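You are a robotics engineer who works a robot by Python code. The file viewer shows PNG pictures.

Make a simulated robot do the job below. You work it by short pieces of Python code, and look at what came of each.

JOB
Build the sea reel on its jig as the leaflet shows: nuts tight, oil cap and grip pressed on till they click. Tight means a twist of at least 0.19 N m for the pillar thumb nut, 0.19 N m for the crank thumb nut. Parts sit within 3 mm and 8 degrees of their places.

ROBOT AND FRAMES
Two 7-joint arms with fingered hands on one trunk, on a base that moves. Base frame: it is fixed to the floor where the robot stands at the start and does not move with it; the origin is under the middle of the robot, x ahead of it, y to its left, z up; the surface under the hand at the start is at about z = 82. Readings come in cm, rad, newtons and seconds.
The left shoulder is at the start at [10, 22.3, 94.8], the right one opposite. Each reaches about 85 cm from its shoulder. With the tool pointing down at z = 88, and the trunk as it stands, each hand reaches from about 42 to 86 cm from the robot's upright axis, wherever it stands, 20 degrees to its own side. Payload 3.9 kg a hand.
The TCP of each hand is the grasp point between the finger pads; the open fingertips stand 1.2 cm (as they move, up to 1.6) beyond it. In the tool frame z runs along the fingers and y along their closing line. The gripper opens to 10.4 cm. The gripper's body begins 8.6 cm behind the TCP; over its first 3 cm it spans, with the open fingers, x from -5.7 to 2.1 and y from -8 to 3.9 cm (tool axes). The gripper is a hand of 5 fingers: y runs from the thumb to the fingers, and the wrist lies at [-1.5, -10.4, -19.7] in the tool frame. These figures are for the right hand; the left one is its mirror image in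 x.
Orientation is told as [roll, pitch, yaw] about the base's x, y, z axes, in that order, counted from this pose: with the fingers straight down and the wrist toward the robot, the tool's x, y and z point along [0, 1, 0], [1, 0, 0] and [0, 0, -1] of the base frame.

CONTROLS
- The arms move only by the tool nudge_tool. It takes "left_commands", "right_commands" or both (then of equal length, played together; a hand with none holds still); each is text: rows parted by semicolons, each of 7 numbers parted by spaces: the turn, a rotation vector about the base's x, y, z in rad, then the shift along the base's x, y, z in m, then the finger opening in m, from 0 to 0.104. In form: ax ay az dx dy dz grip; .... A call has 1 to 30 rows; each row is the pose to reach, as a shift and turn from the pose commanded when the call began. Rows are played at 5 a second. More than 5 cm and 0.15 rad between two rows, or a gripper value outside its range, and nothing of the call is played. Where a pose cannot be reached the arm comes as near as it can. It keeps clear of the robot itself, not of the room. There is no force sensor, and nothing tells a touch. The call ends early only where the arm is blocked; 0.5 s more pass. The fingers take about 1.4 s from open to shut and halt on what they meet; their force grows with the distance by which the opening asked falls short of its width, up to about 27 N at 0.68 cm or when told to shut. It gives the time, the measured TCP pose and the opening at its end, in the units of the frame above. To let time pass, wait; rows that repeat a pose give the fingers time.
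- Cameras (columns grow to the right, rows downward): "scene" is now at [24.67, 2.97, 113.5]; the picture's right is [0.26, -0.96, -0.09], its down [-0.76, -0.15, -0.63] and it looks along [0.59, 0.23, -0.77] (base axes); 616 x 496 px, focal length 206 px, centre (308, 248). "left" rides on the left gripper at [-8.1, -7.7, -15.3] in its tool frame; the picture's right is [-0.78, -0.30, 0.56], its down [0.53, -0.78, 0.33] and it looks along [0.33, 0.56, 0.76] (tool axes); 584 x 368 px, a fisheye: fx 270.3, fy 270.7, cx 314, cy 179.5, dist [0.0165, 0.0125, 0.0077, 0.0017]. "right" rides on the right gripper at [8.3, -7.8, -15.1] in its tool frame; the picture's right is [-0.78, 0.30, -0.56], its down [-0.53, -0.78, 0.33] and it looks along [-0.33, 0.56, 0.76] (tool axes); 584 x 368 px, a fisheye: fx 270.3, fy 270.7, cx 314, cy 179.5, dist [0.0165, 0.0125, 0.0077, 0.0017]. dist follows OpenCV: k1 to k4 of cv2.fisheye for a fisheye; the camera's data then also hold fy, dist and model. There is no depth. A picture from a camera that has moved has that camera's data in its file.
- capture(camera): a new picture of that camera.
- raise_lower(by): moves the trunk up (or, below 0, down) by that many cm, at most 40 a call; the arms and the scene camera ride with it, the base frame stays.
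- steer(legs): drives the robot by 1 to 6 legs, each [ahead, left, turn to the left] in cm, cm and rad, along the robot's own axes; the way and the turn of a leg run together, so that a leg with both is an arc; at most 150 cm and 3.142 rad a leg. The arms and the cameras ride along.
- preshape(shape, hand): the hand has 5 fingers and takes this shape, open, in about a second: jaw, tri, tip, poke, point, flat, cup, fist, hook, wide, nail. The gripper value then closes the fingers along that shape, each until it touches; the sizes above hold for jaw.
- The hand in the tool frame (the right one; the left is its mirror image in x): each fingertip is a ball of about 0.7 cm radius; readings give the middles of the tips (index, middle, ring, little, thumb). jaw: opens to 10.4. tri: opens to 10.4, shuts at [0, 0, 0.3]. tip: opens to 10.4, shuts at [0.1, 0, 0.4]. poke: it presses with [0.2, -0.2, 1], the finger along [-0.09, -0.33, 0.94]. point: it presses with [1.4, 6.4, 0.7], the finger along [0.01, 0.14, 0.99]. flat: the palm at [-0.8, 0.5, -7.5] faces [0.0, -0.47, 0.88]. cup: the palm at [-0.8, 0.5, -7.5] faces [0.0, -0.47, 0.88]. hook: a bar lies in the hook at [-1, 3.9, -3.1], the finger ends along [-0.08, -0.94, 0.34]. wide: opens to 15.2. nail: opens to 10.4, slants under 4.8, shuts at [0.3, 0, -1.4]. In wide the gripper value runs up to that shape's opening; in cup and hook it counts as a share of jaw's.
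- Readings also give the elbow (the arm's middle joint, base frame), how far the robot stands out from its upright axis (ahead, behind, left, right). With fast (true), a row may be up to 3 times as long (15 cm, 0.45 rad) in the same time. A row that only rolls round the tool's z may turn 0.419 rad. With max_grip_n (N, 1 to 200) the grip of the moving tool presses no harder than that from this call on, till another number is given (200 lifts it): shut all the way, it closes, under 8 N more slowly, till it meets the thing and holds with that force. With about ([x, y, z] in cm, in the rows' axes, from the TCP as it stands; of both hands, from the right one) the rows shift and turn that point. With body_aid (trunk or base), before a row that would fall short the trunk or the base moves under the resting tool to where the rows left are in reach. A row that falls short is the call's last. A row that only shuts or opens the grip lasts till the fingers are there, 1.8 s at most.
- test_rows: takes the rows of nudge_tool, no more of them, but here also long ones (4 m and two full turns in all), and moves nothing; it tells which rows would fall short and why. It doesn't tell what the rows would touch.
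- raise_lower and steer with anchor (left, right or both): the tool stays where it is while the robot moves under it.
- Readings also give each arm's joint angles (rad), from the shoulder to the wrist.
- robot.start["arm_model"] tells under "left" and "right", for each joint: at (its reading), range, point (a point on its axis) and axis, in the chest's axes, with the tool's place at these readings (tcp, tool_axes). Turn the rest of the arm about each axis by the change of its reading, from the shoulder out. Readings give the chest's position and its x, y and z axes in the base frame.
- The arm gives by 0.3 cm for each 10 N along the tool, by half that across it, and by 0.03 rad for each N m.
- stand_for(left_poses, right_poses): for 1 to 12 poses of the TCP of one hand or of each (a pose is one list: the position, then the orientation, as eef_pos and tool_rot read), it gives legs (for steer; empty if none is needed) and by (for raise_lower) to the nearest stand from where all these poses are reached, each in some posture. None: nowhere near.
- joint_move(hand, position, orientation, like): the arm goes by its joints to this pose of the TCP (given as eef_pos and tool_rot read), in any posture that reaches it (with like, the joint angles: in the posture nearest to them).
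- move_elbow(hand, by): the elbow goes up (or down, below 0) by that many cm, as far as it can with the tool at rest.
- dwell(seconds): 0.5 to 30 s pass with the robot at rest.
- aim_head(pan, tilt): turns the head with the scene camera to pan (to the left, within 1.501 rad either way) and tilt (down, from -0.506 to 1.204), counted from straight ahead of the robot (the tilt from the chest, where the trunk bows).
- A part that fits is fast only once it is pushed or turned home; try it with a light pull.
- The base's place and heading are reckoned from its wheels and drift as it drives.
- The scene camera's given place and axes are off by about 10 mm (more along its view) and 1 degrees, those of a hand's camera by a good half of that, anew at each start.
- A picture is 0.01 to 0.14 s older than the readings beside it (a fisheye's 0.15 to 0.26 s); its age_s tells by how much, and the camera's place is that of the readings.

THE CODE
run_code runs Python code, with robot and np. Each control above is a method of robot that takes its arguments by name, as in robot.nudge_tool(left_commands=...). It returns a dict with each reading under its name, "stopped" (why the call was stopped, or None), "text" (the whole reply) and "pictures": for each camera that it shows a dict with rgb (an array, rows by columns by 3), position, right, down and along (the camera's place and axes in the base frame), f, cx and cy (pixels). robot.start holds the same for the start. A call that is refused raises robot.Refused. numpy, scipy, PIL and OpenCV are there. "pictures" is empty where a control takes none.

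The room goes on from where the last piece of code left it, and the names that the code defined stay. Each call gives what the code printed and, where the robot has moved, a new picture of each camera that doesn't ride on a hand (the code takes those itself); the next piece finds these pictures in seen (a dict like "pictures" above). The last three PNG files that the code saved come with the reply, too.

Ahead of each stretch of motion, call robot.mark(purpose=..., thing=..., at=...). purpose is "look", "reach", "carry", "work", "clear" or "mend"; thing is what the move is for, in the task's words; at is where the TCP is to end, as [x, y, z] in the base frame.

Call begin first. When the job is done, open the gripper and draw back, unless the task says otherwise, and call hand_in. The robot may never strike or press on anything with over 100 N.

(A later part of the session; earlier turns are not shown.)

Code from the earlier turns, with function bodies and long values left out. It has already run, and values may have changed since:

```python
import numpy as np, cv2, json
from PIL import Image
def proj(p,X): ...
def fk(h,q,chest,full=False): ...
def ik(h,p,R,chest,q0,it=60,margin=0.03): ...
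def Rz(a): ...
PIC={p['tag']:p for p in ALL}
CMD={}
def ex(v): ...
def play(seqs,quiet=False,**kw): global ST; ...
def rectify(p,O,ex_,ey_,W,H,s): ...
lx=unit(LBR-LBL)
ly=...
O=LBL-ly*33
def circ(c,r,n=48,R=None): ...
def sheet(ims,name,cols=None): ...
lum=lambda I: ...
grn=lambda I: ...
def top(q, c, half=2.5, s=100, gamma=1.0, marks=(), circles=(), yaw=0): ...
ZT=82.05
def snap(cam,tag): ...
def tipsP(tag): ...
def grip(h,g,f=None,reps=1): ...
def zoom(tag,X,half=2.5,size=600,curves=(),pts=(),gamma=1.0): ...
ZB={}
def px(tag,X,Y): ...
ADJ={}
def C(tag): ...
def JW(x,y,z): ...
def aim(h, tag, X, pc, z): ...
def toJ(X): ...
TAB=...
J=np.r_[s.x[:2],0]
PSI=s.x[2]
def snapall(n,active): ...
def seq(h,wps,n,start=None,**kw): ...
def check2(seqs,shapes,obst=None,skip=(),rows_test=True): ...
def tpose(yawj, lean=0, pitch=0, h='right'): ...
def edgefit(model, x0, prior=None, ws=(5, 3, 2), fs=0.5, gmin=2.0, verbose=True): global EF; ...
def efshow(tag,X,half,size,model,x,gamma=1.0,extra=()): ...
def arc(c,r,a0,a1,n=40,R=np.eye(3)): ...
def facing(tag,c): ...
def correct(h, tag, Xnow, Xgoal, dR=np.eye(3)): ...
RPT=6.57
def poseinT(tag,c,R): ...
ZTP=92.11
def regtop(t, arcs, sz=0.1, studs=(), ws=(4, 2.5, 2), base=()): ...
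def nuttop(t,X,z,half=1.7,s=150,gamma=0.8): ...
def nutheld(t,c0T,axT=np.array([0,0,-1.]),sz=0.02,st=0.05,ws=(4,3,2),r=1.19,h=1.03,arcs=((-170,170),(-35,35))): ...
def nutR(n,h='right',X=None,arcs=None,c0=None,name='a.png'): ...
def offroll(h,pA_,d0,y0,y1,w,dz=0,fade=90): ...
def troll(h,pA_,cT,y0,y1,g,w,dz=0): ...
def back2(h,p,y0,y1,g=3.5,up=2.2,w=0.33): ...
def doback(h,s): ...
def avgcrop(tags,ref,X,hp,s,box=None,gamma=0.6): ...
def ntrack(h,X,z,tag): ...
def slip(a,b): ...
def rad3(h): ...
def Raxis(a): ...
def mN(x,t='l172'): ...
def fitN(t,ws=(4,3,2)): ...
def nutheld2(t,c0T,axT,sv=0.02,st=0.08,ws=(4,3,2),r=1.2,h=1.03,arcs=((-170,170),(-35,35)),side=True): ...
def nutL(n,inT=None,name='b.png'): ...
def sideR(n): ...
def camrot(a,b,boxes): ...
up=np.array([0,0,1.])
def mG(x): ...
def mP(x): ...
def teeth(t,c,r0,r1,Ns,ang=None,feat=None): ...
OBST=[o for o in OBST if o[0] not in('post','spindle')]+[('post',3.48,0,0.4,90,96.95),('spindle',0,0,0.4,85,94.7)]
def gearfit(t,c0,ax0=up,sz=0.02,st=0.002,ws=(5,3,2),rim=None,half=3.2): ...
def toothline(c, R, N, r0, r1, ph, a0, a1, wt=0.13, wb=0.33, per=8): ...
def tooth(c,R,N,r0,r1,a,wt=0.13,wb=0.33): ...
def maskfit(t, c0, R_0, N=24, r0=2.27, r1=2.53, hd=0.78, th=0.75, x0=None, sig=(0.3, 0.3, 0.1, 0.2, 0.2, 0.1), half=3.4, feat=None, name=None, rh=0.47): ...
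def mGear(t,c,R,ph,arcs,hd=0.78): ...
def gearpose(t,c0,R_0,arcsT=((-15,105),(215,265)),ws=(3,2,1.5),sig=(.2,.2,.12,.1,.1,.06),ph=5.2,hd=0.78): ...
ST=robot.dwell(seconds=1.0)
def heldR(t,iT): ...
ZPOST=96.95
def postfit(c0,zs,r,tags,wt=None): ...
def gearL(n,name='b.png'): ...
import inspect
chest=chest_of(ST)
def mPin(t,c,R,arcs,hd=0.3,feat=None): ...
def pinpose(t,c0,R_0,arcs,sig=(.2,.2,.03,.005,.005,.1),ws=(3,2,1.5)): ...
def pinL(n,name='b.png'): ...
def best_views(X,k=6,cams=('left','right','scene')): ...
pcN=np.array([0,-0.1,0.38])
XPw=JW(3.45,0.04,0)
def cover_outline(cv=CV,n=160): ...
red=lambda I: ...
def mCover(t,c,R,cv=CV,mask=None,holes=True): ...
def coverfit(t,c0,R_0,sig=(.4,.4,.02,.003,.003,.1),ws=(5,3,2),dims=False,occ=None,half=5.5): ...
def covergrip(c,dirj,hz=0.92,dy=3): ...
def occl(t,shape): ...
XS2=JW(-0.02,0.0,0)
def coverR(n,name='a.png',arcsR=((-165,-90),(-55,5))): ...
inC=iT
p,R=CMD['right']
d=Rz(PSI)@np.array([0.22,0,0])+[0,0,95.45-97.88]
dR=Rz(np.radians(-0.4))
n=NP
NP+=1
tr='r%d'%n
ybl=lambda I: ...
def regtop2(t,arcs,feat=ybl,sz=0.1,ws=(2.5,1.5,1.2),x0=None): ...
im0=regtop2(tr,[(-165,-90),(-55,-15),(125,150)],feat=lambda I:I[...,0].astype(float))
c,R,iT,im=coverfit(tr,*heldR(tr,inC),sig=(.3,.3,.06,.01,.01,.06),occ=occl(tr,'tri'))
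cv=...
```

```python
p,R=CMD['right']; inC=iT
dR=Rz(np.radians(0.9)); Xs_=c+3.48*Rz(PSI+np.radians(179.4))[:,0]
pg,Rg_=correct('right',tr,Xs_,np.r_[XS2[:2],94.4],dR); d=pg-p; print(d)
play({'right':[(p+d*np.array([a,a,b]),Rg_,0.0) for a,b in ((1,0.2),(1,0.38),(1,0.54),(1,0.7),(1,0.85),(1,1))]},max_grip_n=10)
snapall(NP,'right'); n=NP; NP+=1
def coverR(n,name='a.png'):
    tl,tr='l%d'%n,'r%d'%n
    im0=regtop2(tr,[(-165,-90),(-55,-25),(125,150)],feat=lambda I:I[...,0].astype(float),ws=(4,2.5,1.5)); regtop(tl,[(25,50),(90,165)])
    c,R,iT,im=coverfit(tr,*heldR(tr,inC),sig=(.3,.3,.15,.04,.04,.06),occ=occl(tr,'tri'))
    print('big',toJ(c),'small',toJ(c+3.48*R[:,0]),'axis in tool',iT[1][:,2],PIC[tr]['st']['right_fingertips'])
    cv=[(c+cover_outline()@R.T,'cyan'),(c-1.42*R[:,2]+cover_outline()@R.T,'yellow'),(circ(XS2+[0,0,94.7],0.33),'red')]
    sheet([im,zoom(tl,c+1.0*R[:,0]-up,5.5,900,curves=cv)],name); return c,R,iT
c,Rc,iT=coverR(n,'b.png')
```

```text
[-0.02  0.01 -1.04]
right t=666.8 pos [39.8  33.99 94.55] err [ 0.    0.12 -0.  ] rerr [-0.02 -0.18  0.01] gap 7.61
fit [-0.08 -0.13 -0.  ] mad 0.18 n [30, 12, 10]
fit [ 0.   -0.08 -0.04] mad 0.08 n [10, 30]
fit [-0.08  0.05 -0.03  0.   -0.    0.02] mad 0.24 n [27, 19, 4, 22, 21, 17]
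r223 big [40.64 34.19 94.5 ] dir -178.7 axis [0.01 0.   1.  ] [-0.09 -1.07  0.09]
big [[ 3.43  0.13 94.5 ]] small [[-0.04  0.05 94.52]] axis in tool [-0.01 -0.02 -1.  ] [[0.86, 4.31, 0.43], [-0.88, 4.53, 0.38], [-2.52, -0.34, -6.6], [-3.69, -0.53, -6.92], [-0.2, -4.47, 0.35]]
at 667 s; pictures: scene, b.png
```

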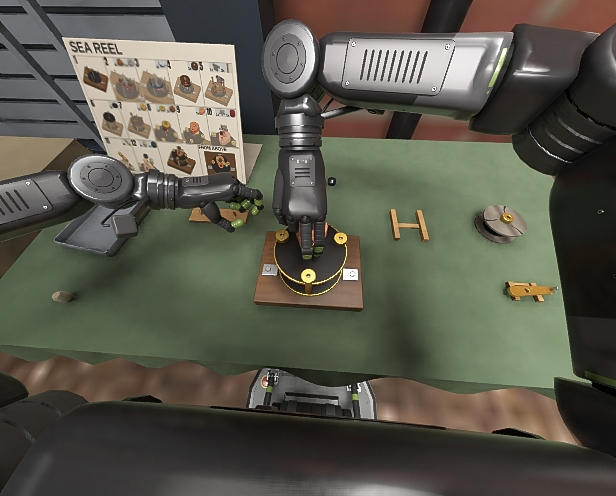

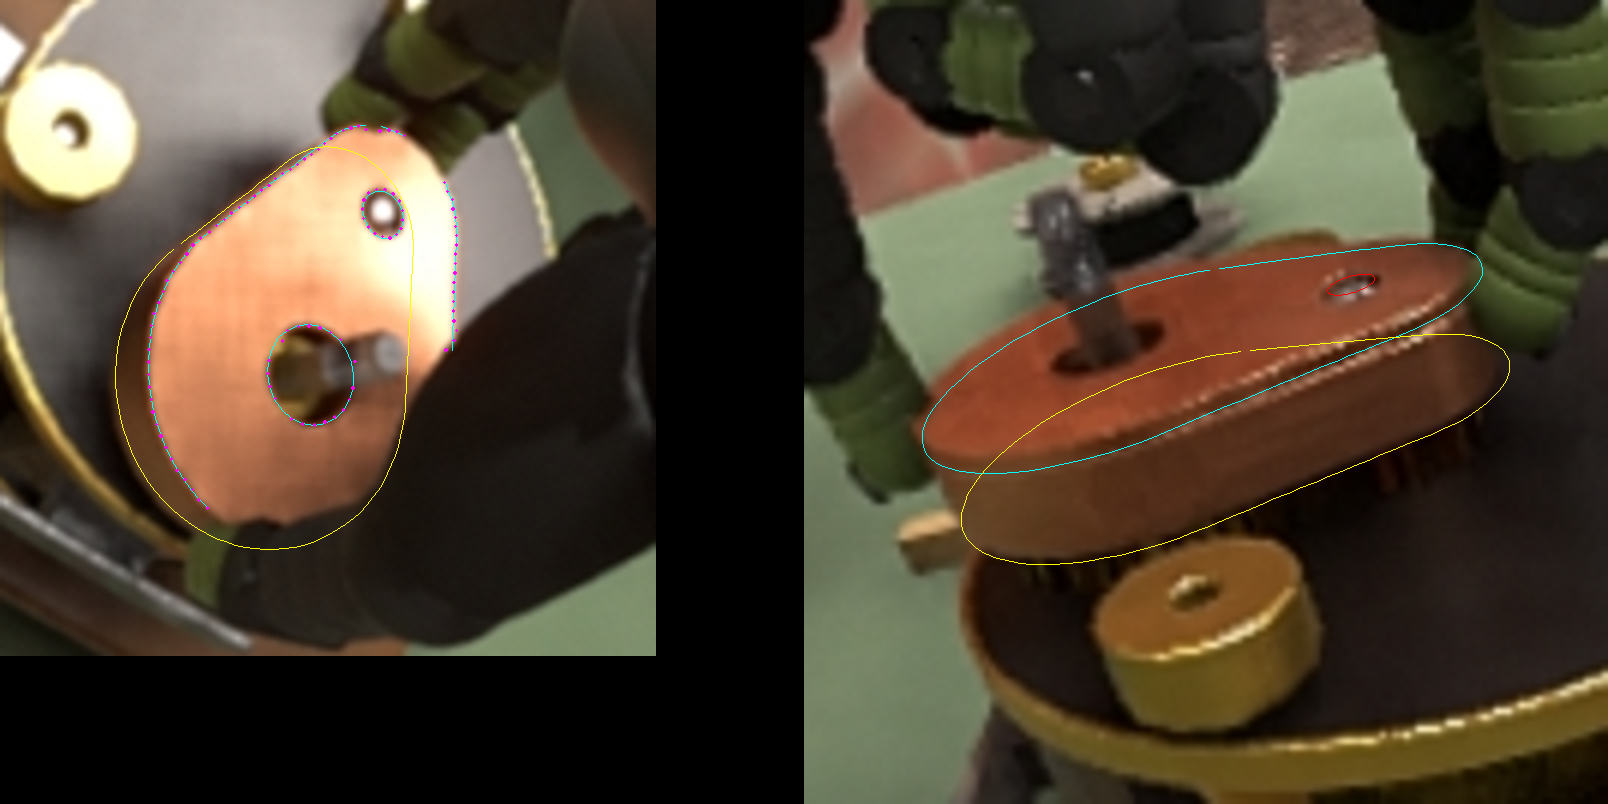

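```python
p,R=CMD['right']; inC=iT; tr='r%d'%n
dR=Rz(np.radians(-0.6)); Xs_=c+3.48*Rc[:,0]
pg,Rg_=correct('right',tr,Xs_,np.r_[(Xs_+Rz(PSI)@[0,-0.03,0])[:2],Xs_[2]-0.98],dR); d=pg-p; print(d)
play({'right':[(p+d*np.array([a,a,b]),Rg_,0.0) for a,b in ((1,0.18),(1,0.38),(1,0.58),(1,0.76),(1,0.9),(1,1))]},max_grip_n=10)
snapall(NP,'right'); n=NP; NP+=1
c,Rc,iT=coverR(n,'a.png')
```

```text
[ 0.01 -0.05 -0.98]
right t=668.2 pos [39.68 33.76 93.7 ] err [-0.12 -0.06  0.13] rerr [ 0.02 -0.11  0.04] gap 7.53
fit [-0.09 -0.08  0.03] mad 0.10 n [30, 12, 9]
fit [-0.01 -0.08 -0.03] mad 0.12 n [10, 30]
fit [ 0.02 -0.02  0.15  0.08  0.02  0.  ] mad 0.19 n [27, 18, 20, 21, 15]
r224 big [40.61 34.05 93.8 ] dir -179.2 axis [ 0.01 -0.07  1.  ] [-0.07 -1.08 -0.06]
big [[ 3.39  0.   93.8 ]] small [[-0.09 -0.05 93.84]] axis in tool [ 0.07 -0.01 -1.  ] [[0.86, 4.31, 0.43], [-0.85, 4.48, 0.47], [-2.52, -0.34, -6.6], [-3.69, -0.53, -6.92], [-0.2, -4.47, 0.35]]
at 668 s; pictures: scene, a.png
```

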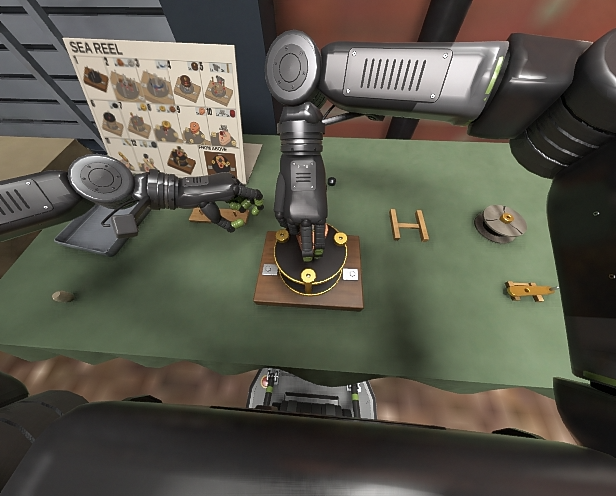

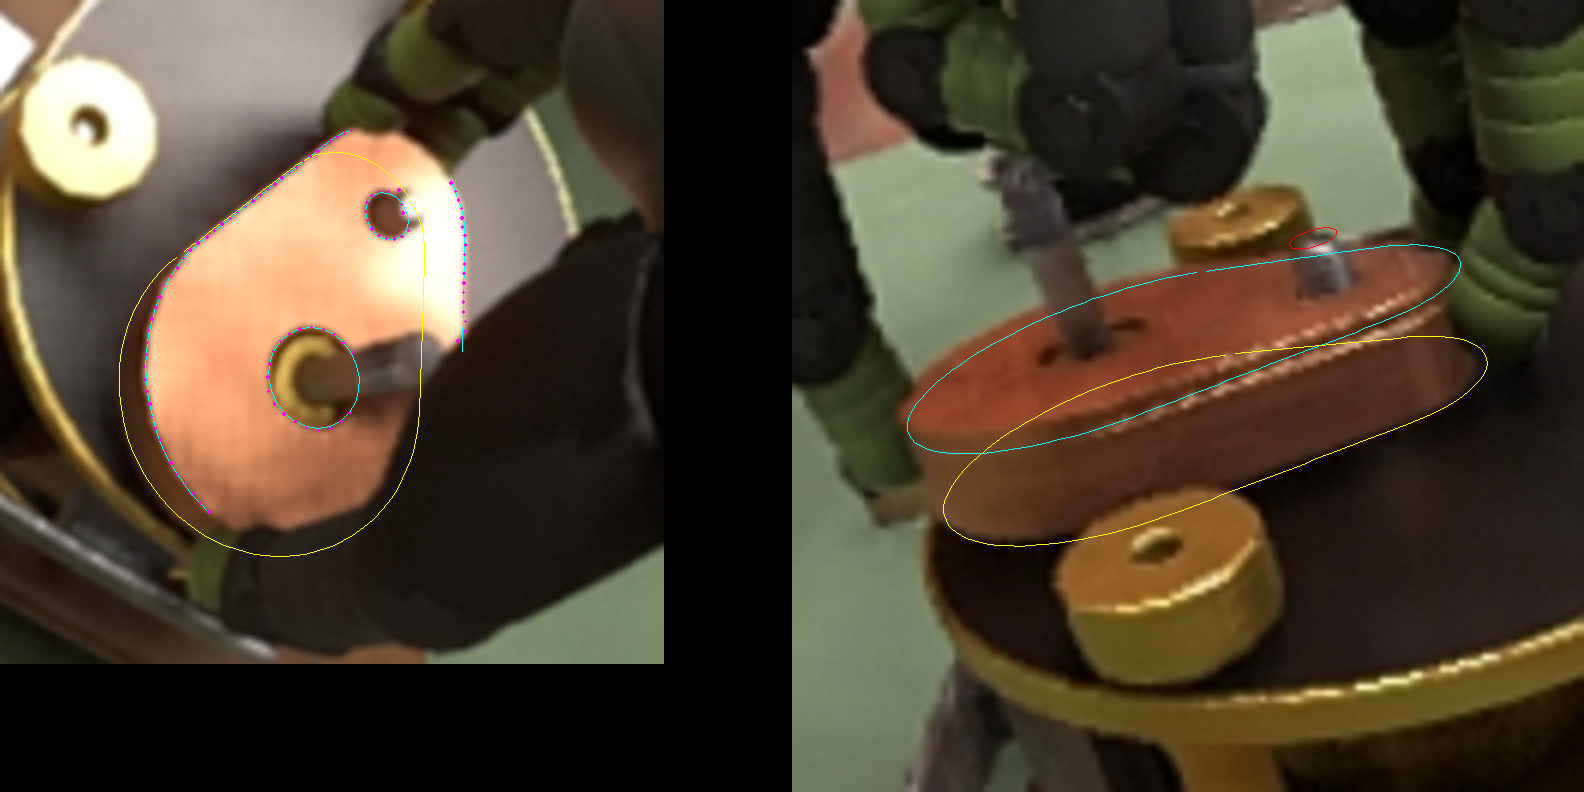

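```python
p,R=CMD['right']; tr='r%d'%n
dR=Rz(np.radians(0.9)); Xs_=c+3.48*Rc[:,0]
pg,Rg_=correct('right',tr,Xs_,Xs_+Rz(PSI)@[0.05,0.05,0],dR); d=pg-p; print(d)
play({'right':[(p+d*0.6+[0,0,0.1],Rg_,0.0),(pg+[0,0,0.08],Rg_,0.0),(pg+[0,0,-0.05],Rg_,0.0),(pg+[0,0,-0.14],Rg_,0.0)]},max_grip_n=10)
snapall(NP,'right'); n=NP; NP+=1
inC=iT
c,Rc,iT=coverR(n,'b.png')
```

```text
[0.04 0.09 0.  ]
right t=669.2 pos [39.77 33.97 93.49] err [-0.07  0.06  0.06] rerr [-0.12 -0.03 -0.  ] gap 7.68
fit [-0.1  -0.16  0.09] mad 0.10 n [30, 12, 9]
fit [ 0.01 -0.08 -0.05] mad 0.11 n [10, 30]
fit [-0.03 -0.06  0.01 -0.07 -0.02 -0.02] mad 0.19 n [27, 18, 21, 21, 14]
r225 big [40.64 34.13 93.57] dir -179.5 axis [ 0.01 -0.    1.  ] [-0.02 -1.04 -0.07]
big [[ 3.43  0.08 93.57]] small [[-0.05  0.04 93.59]] axis in tool [-0.   -0.01 -1.  ] [[0.88, 4.28, 0.45], [-0.94, 4.55, 0.4], [-2.52, -0.34, -6.6], [-3.69, -0.53, -6.92], [0.15, -4.5, 0.35]]
at 669 s; pictures: scene, b.png
```

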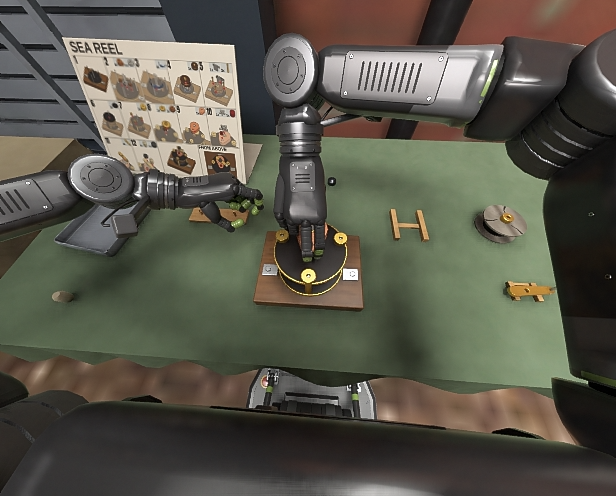

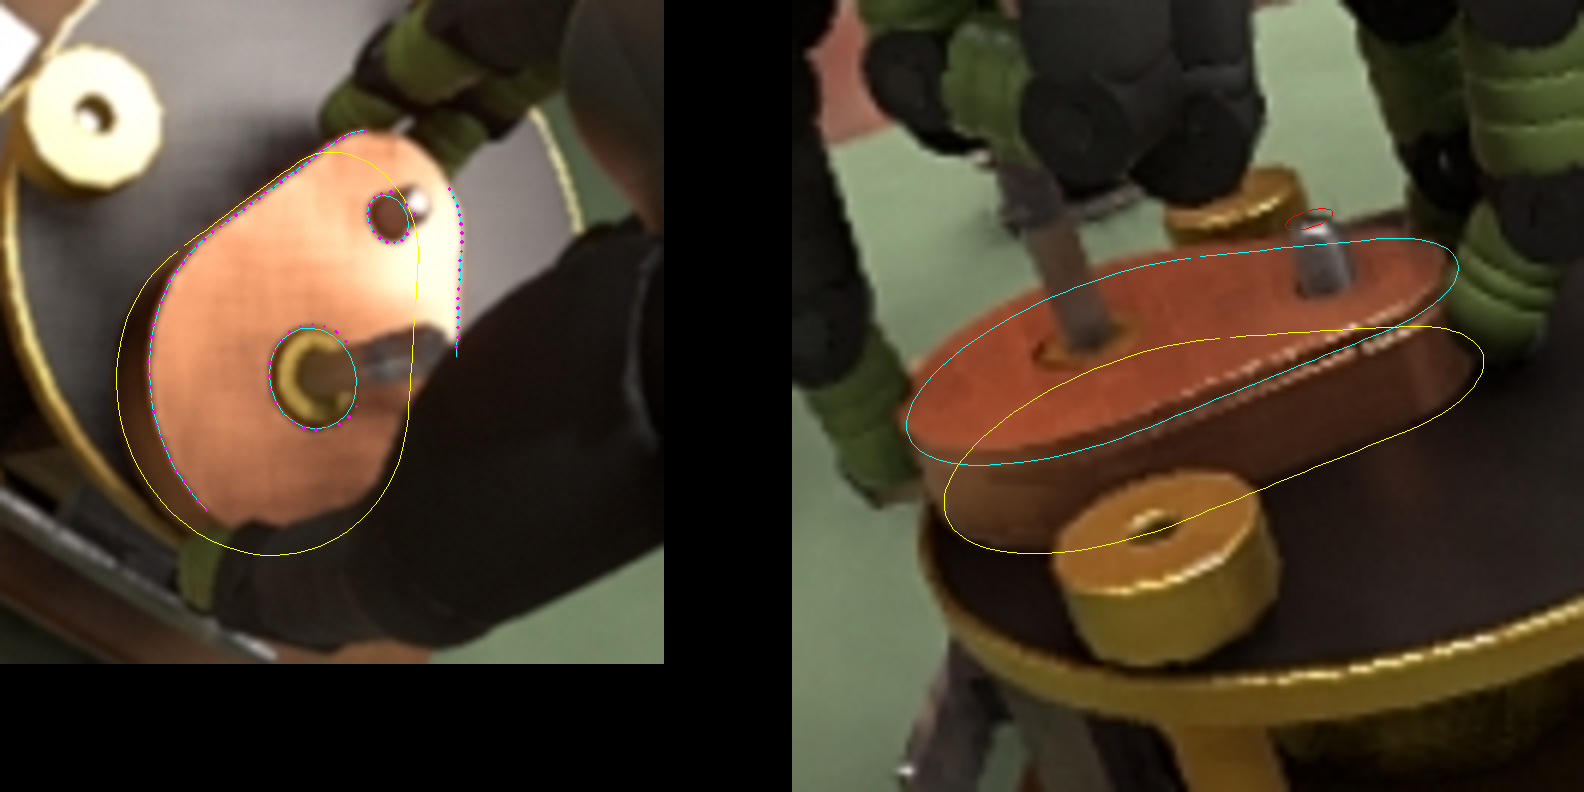

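```python
TAB.pop('cover')
for k in np.linspace(0,1,5): OBST.append(('cov',3.45-3.48*k,0.04,3.02-1.27*k,92,93.57))
Xl=O+lx*36+ly*29.5
print(best_views(Xl,14))
im=Image.fromarray(rectify(PIC['l3'],O+lx*30+ly*25,lx,ly,12.5,9.5,120)); im.save('a.png')
```

```text
[(24.1, 'l5', 39), (24.1, 'l5b', 39), (24.1, 'l6', 39), (24.8, 'l12', 27), (24.8, 'l13', 27), (25.4, 'l8', 31), (25.4, 'l9', 31), (26.1, 'l11', 33), (26.2, 'l14', 33), (26.9, 'l3', 66), (27.1, 'l7', 37), (27.3, 'l10', 37), (29.0, 'l90', 35), (31.4, 'l91', 40)]
at 669 s; pictures: a.png
```

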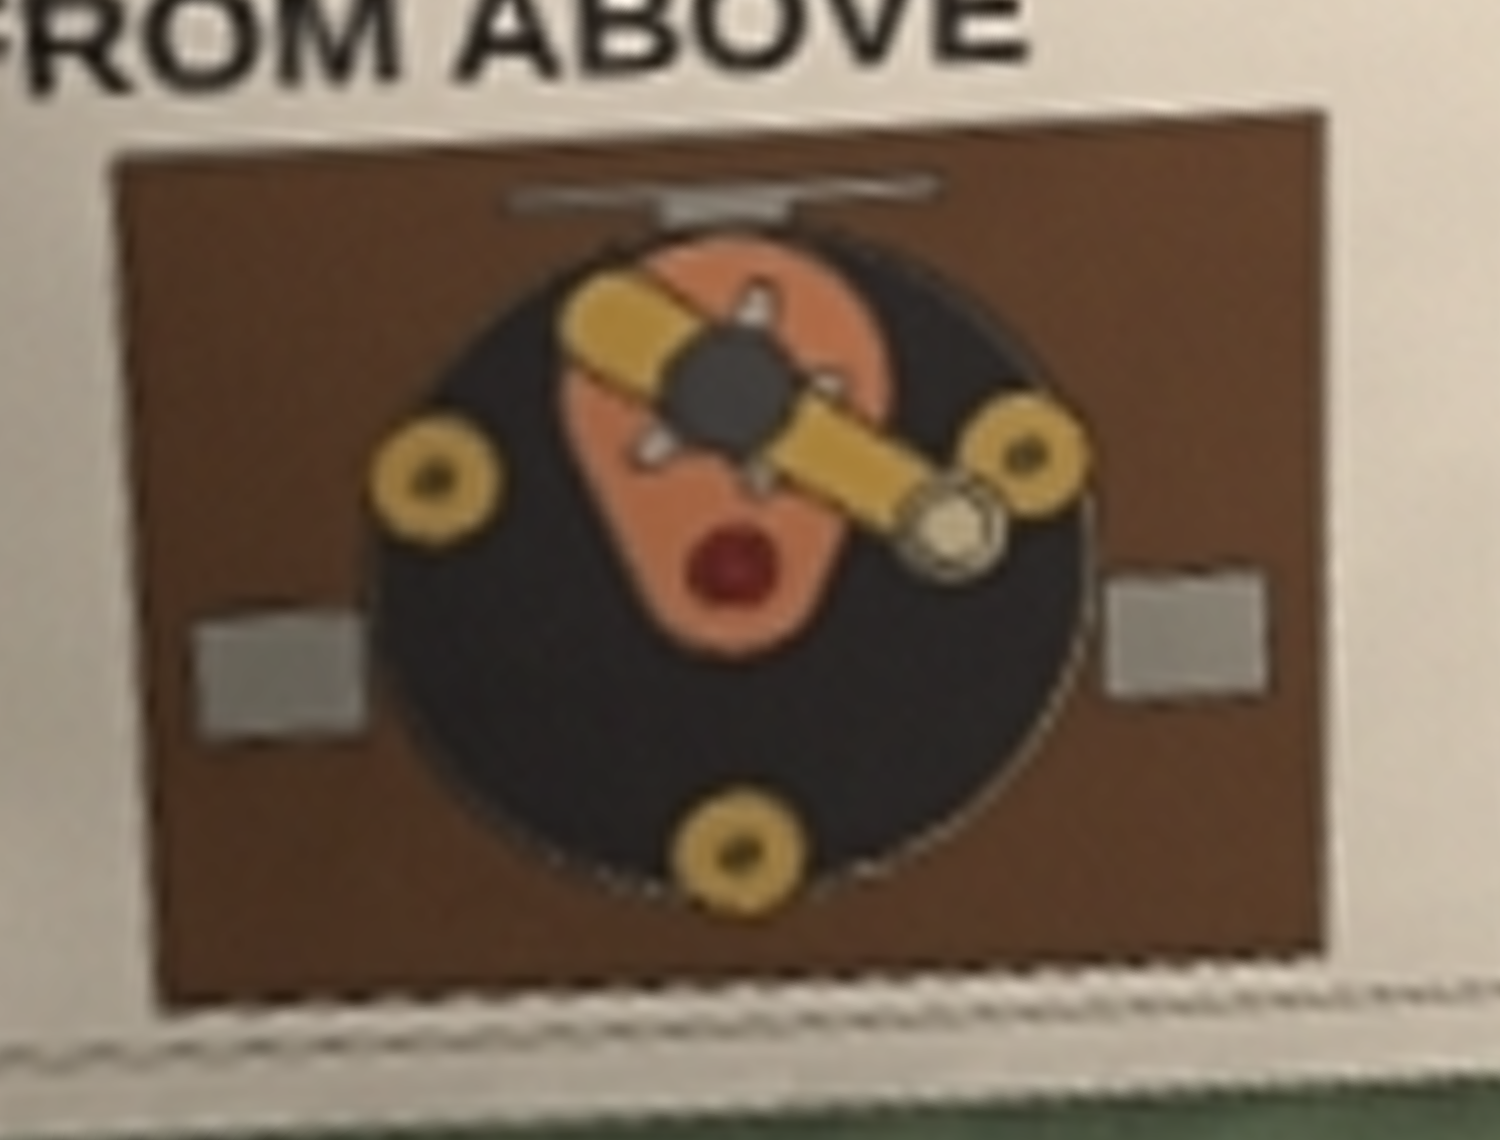

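```python
import cv2
Hm=cv2.getPerspectiveTransform(np.float32([[111,158],[1326,110],[1326,953],[160,1015]]),np.float32([[8.5,11],[8.5,-11],[-8.5,-11],[-8.5,11]]))
f=lambda P:cv2.perspectiveTransform(np.float32([P]),Hm)[0].astype(float)
A=f([(435,480),(1024,455),(740,852)]); B=np.array([[1.98,5.45],[1.98,-5.45],[-5.8,0]]); T=np.linalg.solve(np.c_[A,np.ones(3)],B); print(A,T)
g=lambda P:np.c_[f(P),np.ones(len(P))]@T
P=g([(734,566),(731,392),(951,526),(615,327),(761,283),(845,382),(765,495),(638,462)]); print(P)
print([ (round(float(np.degrees(np.arctan2(*(x-P[1])[::-1]))),1),round(float(np.linalg.norm(x-P[1])),2)) for x in P[2:]])
# star on the table
def mStar(c,R,ph,w0=0.36,w1=0.2,r0=1.0,r1=2.05):
    o=[]
    for k in range(5):
        a=np.radians(ph+72*k); u=R@[np.cos(a),np.sin(a),0]; v=R@[-np.sin(a),np.cos(a),0]
        o.append(np.vstack([np.linspace(c+r0*u-w0*v,c+r1*u-w1*v,7),np.linspace(c+r1*u-w1*v,c+r1*u+w1*v,4)[1:-1],np.linspace(c+r1*u+w1*v,c+r0*u+w0*v,7)]))
    return o
ims=[]
for t in ('s0','s217'):
    ims.append(top(C(t),[34.5,-21.4,82.8],3,120,yaw=PSI,circles=[(circ(np.array([34.5,-21.4,83.74]),0.9),'red')]+[(x,'cyan') for x in mStar(np.array([34.5,-21.4,82.8]),Rz(PSI),-5)]))
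sheet(ims,'b.png')
```

```text
[[ 2.01  5.47]
 [ 1.98 -5.36]
 [-5.77  0.09]] [[ 1.    0.  ]
 [-0.    1.01]
 [-0.02 -0.06]]
[[ 0.01 -0.01]
 [ 3.47 -0.03]
 [ 0.62 -4.07]
 [ 4.84  2.06]
 [ 5.58 -0.63]
 [ 3.58 -2.14]
 [ 1.4  -0.62]
 [ 2.17  1.71]]
[(-125.2, 4.94), (56.9, 2.5), (-15.8, 2.2), (-87.2, 2.11), (-164.2, 2.15), (126.8, 2.18)]
at 669 s; pictures: b.png
```

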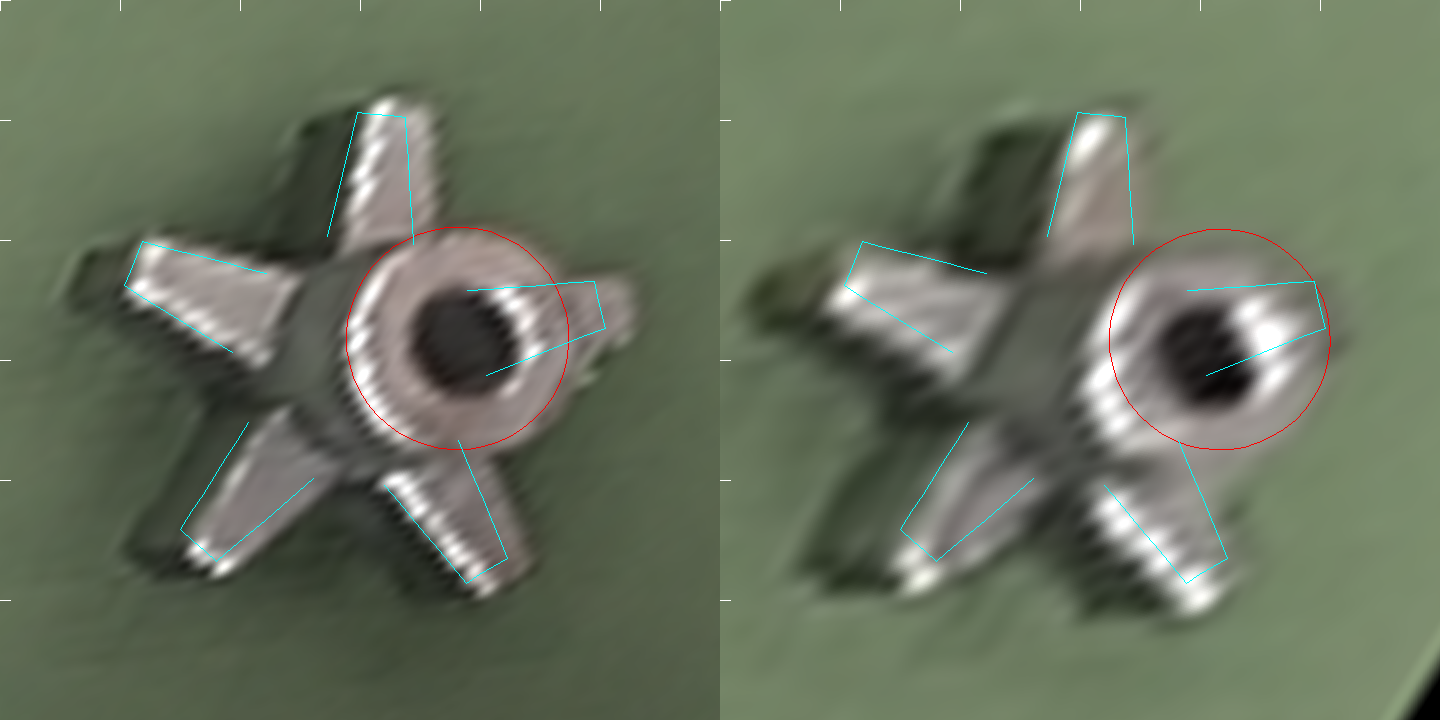

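```python
cS=np.array([34.5,-21.45,83.74]); RSp=tpose(67,0); pSp=np.r_[cS[:2],ZT+1.28]-RSp@pcN
p,R=CMD['right']
s0=[(p,R,8.9)]
s1=seq('right',[(p+[0,0,3.2],R,8.9)],3,start=s0[-1],v=1.4)
s2=seq('right',[(p+[0,-0.5,6.0],R,8.0),(p+[-1,-12,6.5],tpose(150,0),5),(pSp+[0.5,10,9],tpose(80,0),3.0),(pSp+[0,0.5,4],RSp,2.9),(pSp+[0,0,2.0],RSp,2.9)],None,start=s1[-1],v=4.2,w=0.135,blend=2.5)
check2({'right':s0+s1+s2},{'left':('nail',2.3,False),'right':('tri',8.9,False)},skip=('cov','top','gear','pinion'))
q=ST['right_joint angles']
for r_ in s2[::3]+[s2[-1],(pSp,RSp)]:
    q,e=ik('right',r_[0],r_[1],chest,q,it=100); print(round(e,2),q,r_[0],fk('right',q,chest,True)[2][3])
```

```text
24 rows {'left': (99,), 'right': (0.02, 'crank', 'mtip', 23), 'both': (8.1, 0)}
every row is in reach
0.0 [ 2.07  0.12 -1.65  1.43  2.53 -1.79 -1.86] [39.8  33.04 98.93] [ 44.25   7.06 117.52]
0.0 [ 2.12  0.44 -1.68  1.71  2.58 -1.59 -1.57] [39.2  26.02 99.76] [ 43.19  -3.57 118.21]
0.0 [ 2.19  0.83 -1.75  1.99  2.55 -1.45 -1.35] [38.31 17.31 98.94] [ 38.   -15.19 116.85]
0.0 [ 2.27  1.31 -1.84  2.17  2.44 -1.47 -1.18] [37.09  6.7  96.63] [ 27.5  -25.23 111.49]
0.0 [ 2.34  1.75 -1.84  2.18  2.28 -1.64 -1.08] [35.88 -3.92 94.32] [ 15.81 -28.58 103.64]
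0.0 [ 2.36  2.05 -1.8   2.03  2.1  -1.79 -1.12] [ 34.85 -14.63  90.99] [  7.98 -27.18  98.  ]
0.0 [ 2.35  2.16 -1.86  1.85  1.96 -1.77 -1.29] [ 34.52 -21.35  85.71] [  5.24 -26.03  96.23]
0.0 [ 2.35  2.16 -1.86  1.85  1.96 -1.77 -1.29] [ 34.52 -21.35  85.71] [  5.24 -26.03  96.23]
0.0 [ 2.35  2.18 -1.92  1.85  1.93 -1.73 -1.33] [ 34.52 -21.35  83.71] [  4.82 -25.77  95.83]
at 669 s; pictures: scene
```

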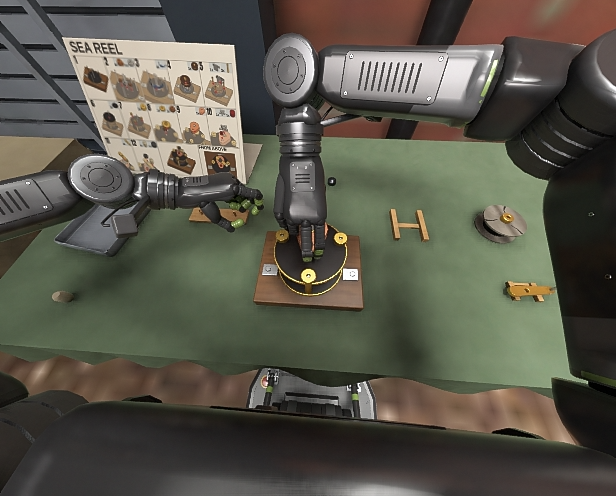

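```python
TAB.pop('crank')
for k in range(5): TAB['crk%d'%k]=((42.3+0.35*k,-9-2*k),2.3,83.8 if k<4 else 85.3)
robot.mark(purpose='clear',thing='cover',at=list(map(float,s1[-1][0])))
grip('right',8.9)
play({'right':s1},quiet=True)
snapall(NP,'right'); nC=NP; NP+=1
robot.mark(purpose='reach',thing='star',at=list(map(float,pSp)))
play({'right':s2})
snapall(NP,'right'); n=NP; NP+=1
t='r%d'%n
def mStarF(t,c,R,ks,hd=0.84):
    S=mStar(c-hd*R[:,2],R,0,r1=2.15,r0=1.15,w0=0.35)
    return [(t,S[k],None,0) for k in ks]+[(t,circ(c,0.47,20,R),lum,1),(t,circ(c,0.9,30,R),None,0)]
sheet([zoom(t,cS-0.5*up,3.5,800,curves=[(x[1],'cyan') for x in mStarF(t,cS,Rz(PSI+np.radians(-5)),range(5))]),zoom('l%d'%nC,JW(2,0,93.5),6,800),zoom('r%d'%nC,JW(2,0,93.5),6,800)],'a.png')
```

```text
right t=670.4 pos [39.76 33.92 93.37] err [-0.08  0.01 -0.06] rerr [-0.09 -0.14 -0.  ] gap 8.94
tips [0.96, 5.13, 0.39] [-0.04, -5.2, 0.3]
right t=676.5 pos [ 34.41 -21.32  85.57] err [-0.11  0.03 -0.14] rerr [-0.12 -0.03  0.23] gap 3.01
at 677 s; pictures: scene
```

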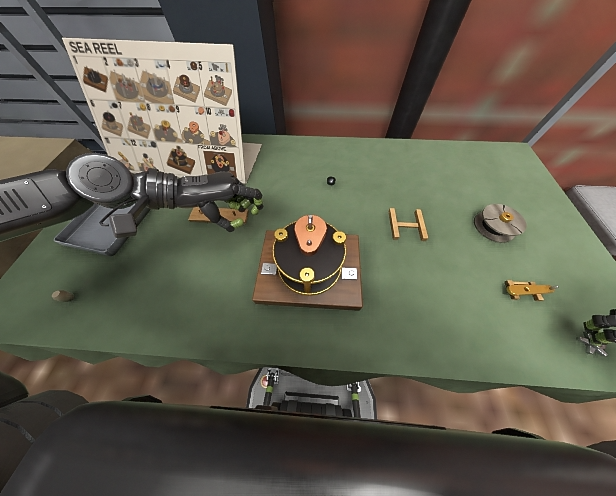

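View /workdir/runs/start0/a.png

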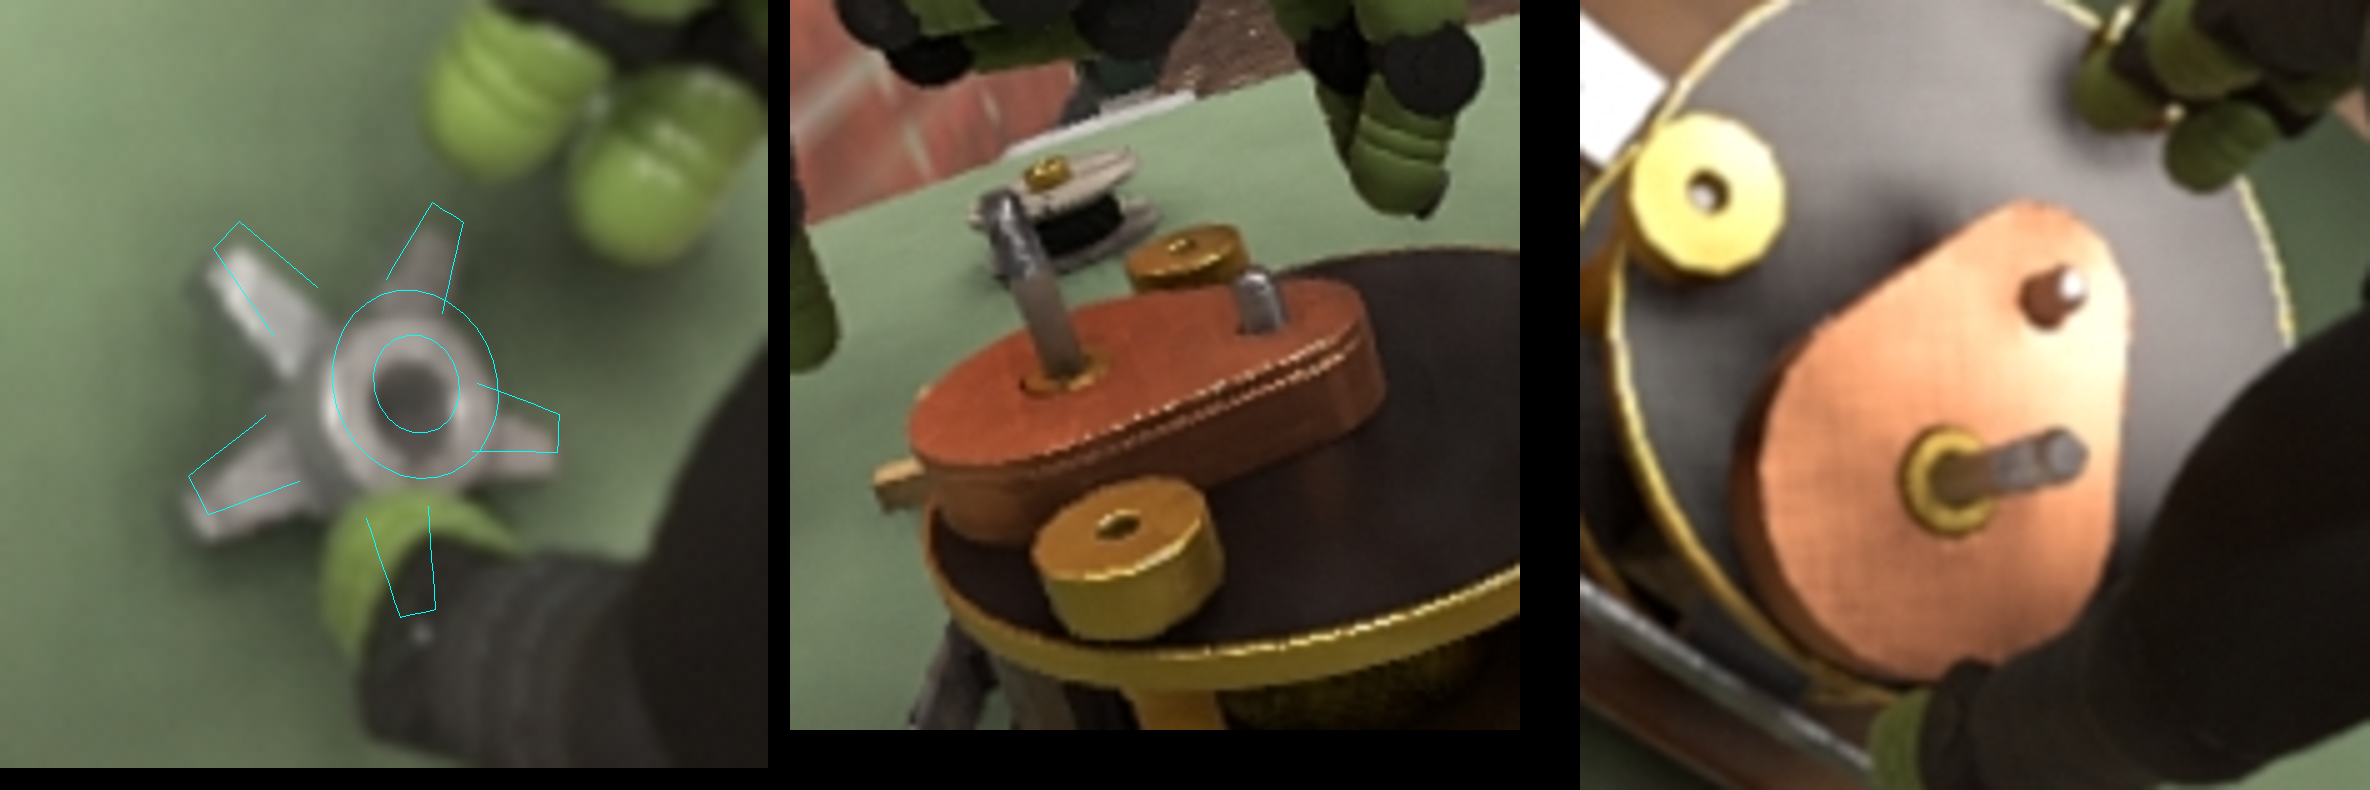

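```python
def starfit(t,c0,R_0,ks,sig=(.3,.3,.03,.005,.005,.1),ws=(5,3,2),hubarc=None,half=3.0):
    def m(x):
        c=c0+x[:3]; R=ex(x[3:6])@R_0; S=mStar(c-0.84*R[:,2],R,0,r1=2.15,r0=1.3,w0=0.32)
        o=[(t,S[k],grn,0) if False else (t,S[k],None,0) for k in ks]+[(t,circ(c,0.47,20,R),lum,1)]
        a=facing(t,c)-np.degrees(np.arctan2(R_0[1,0],R_0[0,0]))
        for a0,a1 in (hubarc or []): o.append((t,arc(c,0.9,a+a0,a+a1,12,R),None,0))
        return o
    x=edgefit(m,np.zeros(6),prior=lambda x:x/np.array(sig),ws=ws,gmin=1)
    c=c0+x[:3]; R=ex(x[3:6])@R_0; iT=poseinT(t,c,R); print(t,'hub top',c,toJ(c),'in tool',iT[0],'axis in tool',np.round(iT[1][:,2],3),'axis jig',np.round(Rz(-PSI)@R[:,2],3),'spin',np.round(np.degrees(np.arctan2(R[1,0],R[0,0])-PSI),1))
    return c,R,iT,efshow(t,c-0.5*up,half,700,m,x,extra=[(circ(c,0.9,30,R),'yellow')])
q=C(t); uv=proj(q,cS)[0]; s_,b_=ZB[t]
c0=cS+px(t,410,405,cS[2])-px(t,416,384,cS[2]) if False else cS
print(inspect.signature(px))
c,Rs,iT,im=starfit(t,cS+Rz(PSI+np.radians(67))@[-0.2,0.0,0],Rz(PSI+np.radians(-5)),[0,1,2,3],ws=(6,4,2.5,2))
sheet([im],'b.png')
```

```text
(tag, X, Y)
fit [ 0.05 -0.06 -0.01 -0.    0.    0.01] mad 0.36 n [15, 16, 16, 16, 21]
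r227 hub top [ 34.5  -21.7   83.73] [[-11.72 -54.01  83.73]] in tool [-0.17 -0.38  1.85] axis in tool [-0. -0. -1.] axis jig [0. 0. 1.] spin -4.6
at 677 s; pictures: b.png
```

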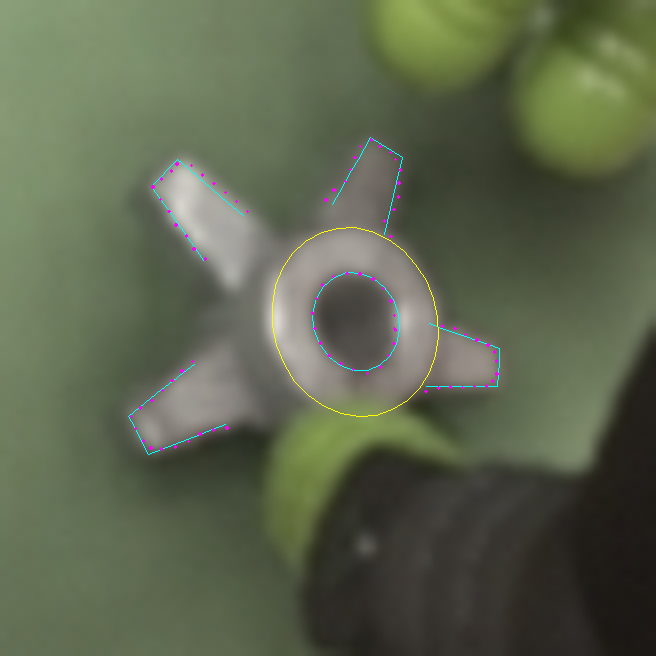

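```python
cS=c; p,R=CMD['right']; R=tpose(67.4,0)
pg=aim('right',t,cS,[0,0.05,0.38],ZT+1.3+0.38); print(pg-p)
play({'right':[(p+(pg-p)*np.array([a,a,b]),R,2.8) for a,b in ((0.7,0.35),(1,0.72),(1,0.92),(1,1))]},max_grip_n=8)
snap('right','r%d'%NP); t='r%d'%NP; NP+=1
c,Rs,iT,im=starfit(t,cS,Rs,[2,3],ws=(5,3,2)); print(tipsP(t)[[0,1,4]])
sheet([im],'a.png')
```

```text
[ 0.07 -0.46 -1.84]
right t=677.7 pos [ 34.45 -21.74  83.72] err [-0.14  0.07 -0.15] rerr [-0.15 -0.14 -0.28] gap 2.89
fit [-0.17 -0.1  -0.01  0.    0.   -0.01] mad 0.41 n [16, 16, 19]
r228 hub top [ 34.33 -21.81  83.72] [[-11.9  -54.09  83.72]] in tool [ 0.11 -0.12  0.01] axis in tool [-0.01  0.   -1.  ] axis jig [0. 0. 1.] spin -5.3
[[ 34.11 -19.45  83.33]
 [ 35.81 -19.87  83.33]
 [ 33.93 -23.86  83.49]]
at 678 s; pictures: scene, a.png
```

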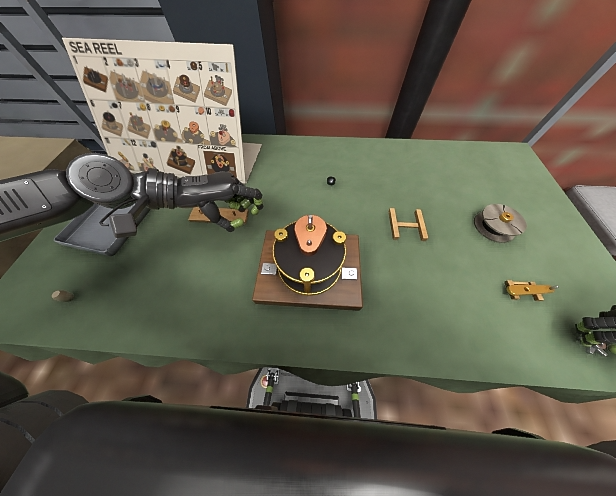

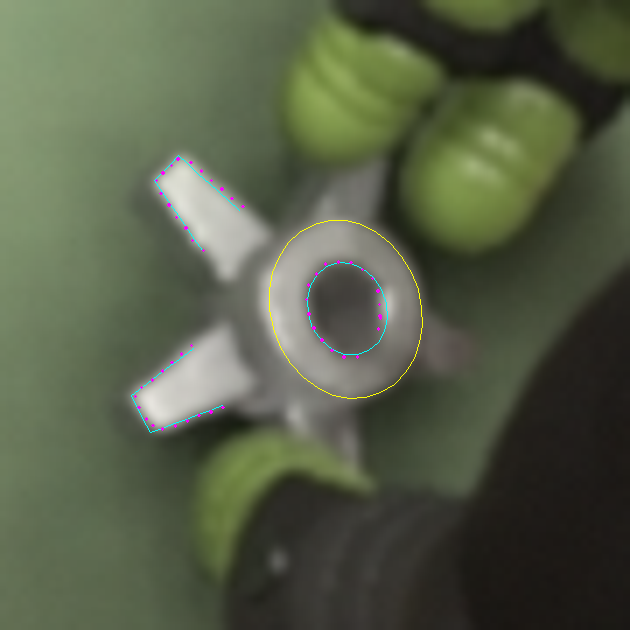

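```python
p,R=CMD['right']; p=p+0.06*R[:,0]-0.1*R[:,1]
play({'right':[(p,R,2.2)]},max_grip_n=8,quiet=True)
grip('right',0.0,8,3)
robot.mark(purpose='carry',thing='star',at=list(map(float,p+[0,0,2.0])))
play({'right':[(p+[0,0,z],R,0.0) for z in (0.4,1.1,2.0)]},max_grip_n=8)
snap('right','r%d'%NP); t='r%d'%NP; NP+=1
c,Rs,iT,im=starfit(t,*heldR(t,iT),[2,3],sig=(.3,.3,.15,.06,.06,.1),ws=(5,3,2),hubarc=[(-60,20),(130,230)]); print(ST['right_fingertips'])
sheet([im],'b.png')
```

```text
right t=680.1 pos [ 34.5  -21.85  83.78] err [-0.01  0.05 -0.09] rerr [-0.15 -0.14 -0.28] gap 1.29
tips [0.92, 1.19, 0.43] [0.11, -1.41, 0.16]
right t=681.2 pos [ 34.52 -21.96  85.74] err [ 0.01 -0.06 -0.13] rerr [-0.15 -0.14 -0.28] gap 1.3
fit [ 0.14  0.05 -0.15  0.01 -0.02  0.01] mad 0.35 n [16, 13, 21, 12, 9]
r229 hub top [ 34.46 -21.91  85.54] [[-11.8  -54.21  85.54]] in tool [-0.01 -0.03  0.15] axis in tool [ 0.01 -0.01 -1.  ] axis jig [-0.02 -0.    1.  ] spin -5.0
[[0.92, 1.19, 0.43], [-0.87, 1.3, 0.44], [-2.46, -0.56, -6.53], [-3.66, -0.47, -7.09], [0.11, -1.41, 0.16]]
at 681 s; pictures: scene, b.png
```

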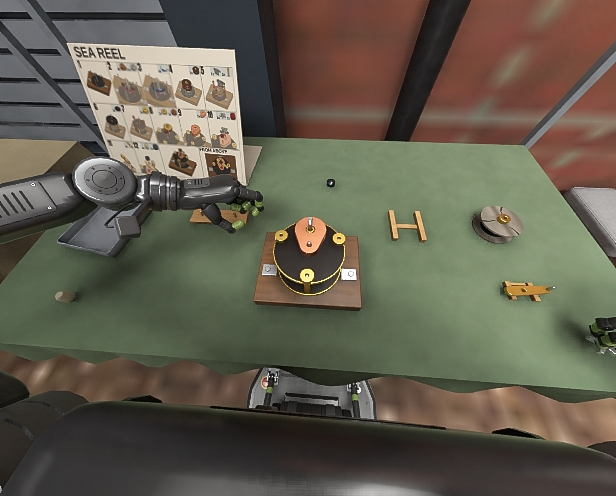

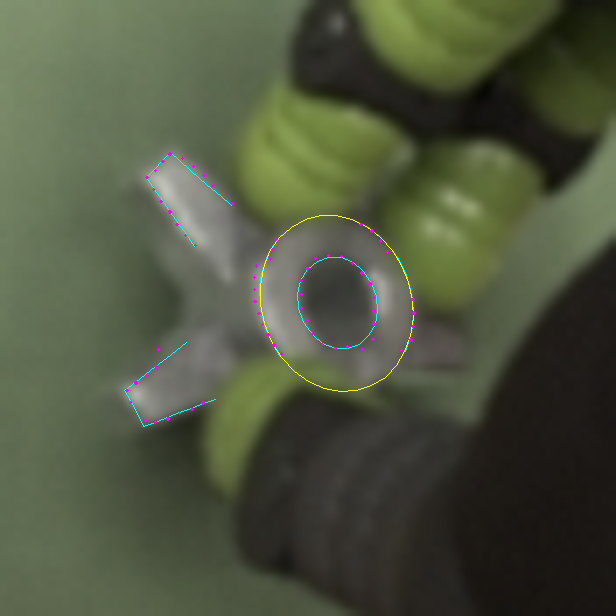

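```python
import time
iT1=iT; t1=t
time.sleep(2.0)
snap('right','r%d'%NP); t='r%d'%NP; NP+=1
c,Rs,iT,im=starfit(t,*heldR(t,iT1),[2,3],sig=(.3,.3,.15,.06,.06,.1),ws=(3,2),hubarc=[(-60,20),(130,230)])
rr=robot.capture(camera='right'); print(rr.get('time_s'),rr.get('right_fingertips'),rr.get('right_finger_gap'))
sheet([zoom(t1,c-0.5*up,2.6,700,gamma=0.8),zoom(t,c-0.5*up,2.6,700,gamma=0.8)],'a.png')
```

```text
fit [ 0.04  0.03 -0.08  0.01 -0.    0.  ] mad 0.35 n [16, 13, 21, 12, 9]
r230 hub top [ 34.5  -21.89  85.46] [[-11.76 -54.2   85.46]] in tool [-0.04  0.    0.23] axis in tool [ 0.01 -0.02 -1.  ] axis jig [-0.02 -0.01  1.  ] spin -4.8
None None None
at 681 s; pictures: a.png
```

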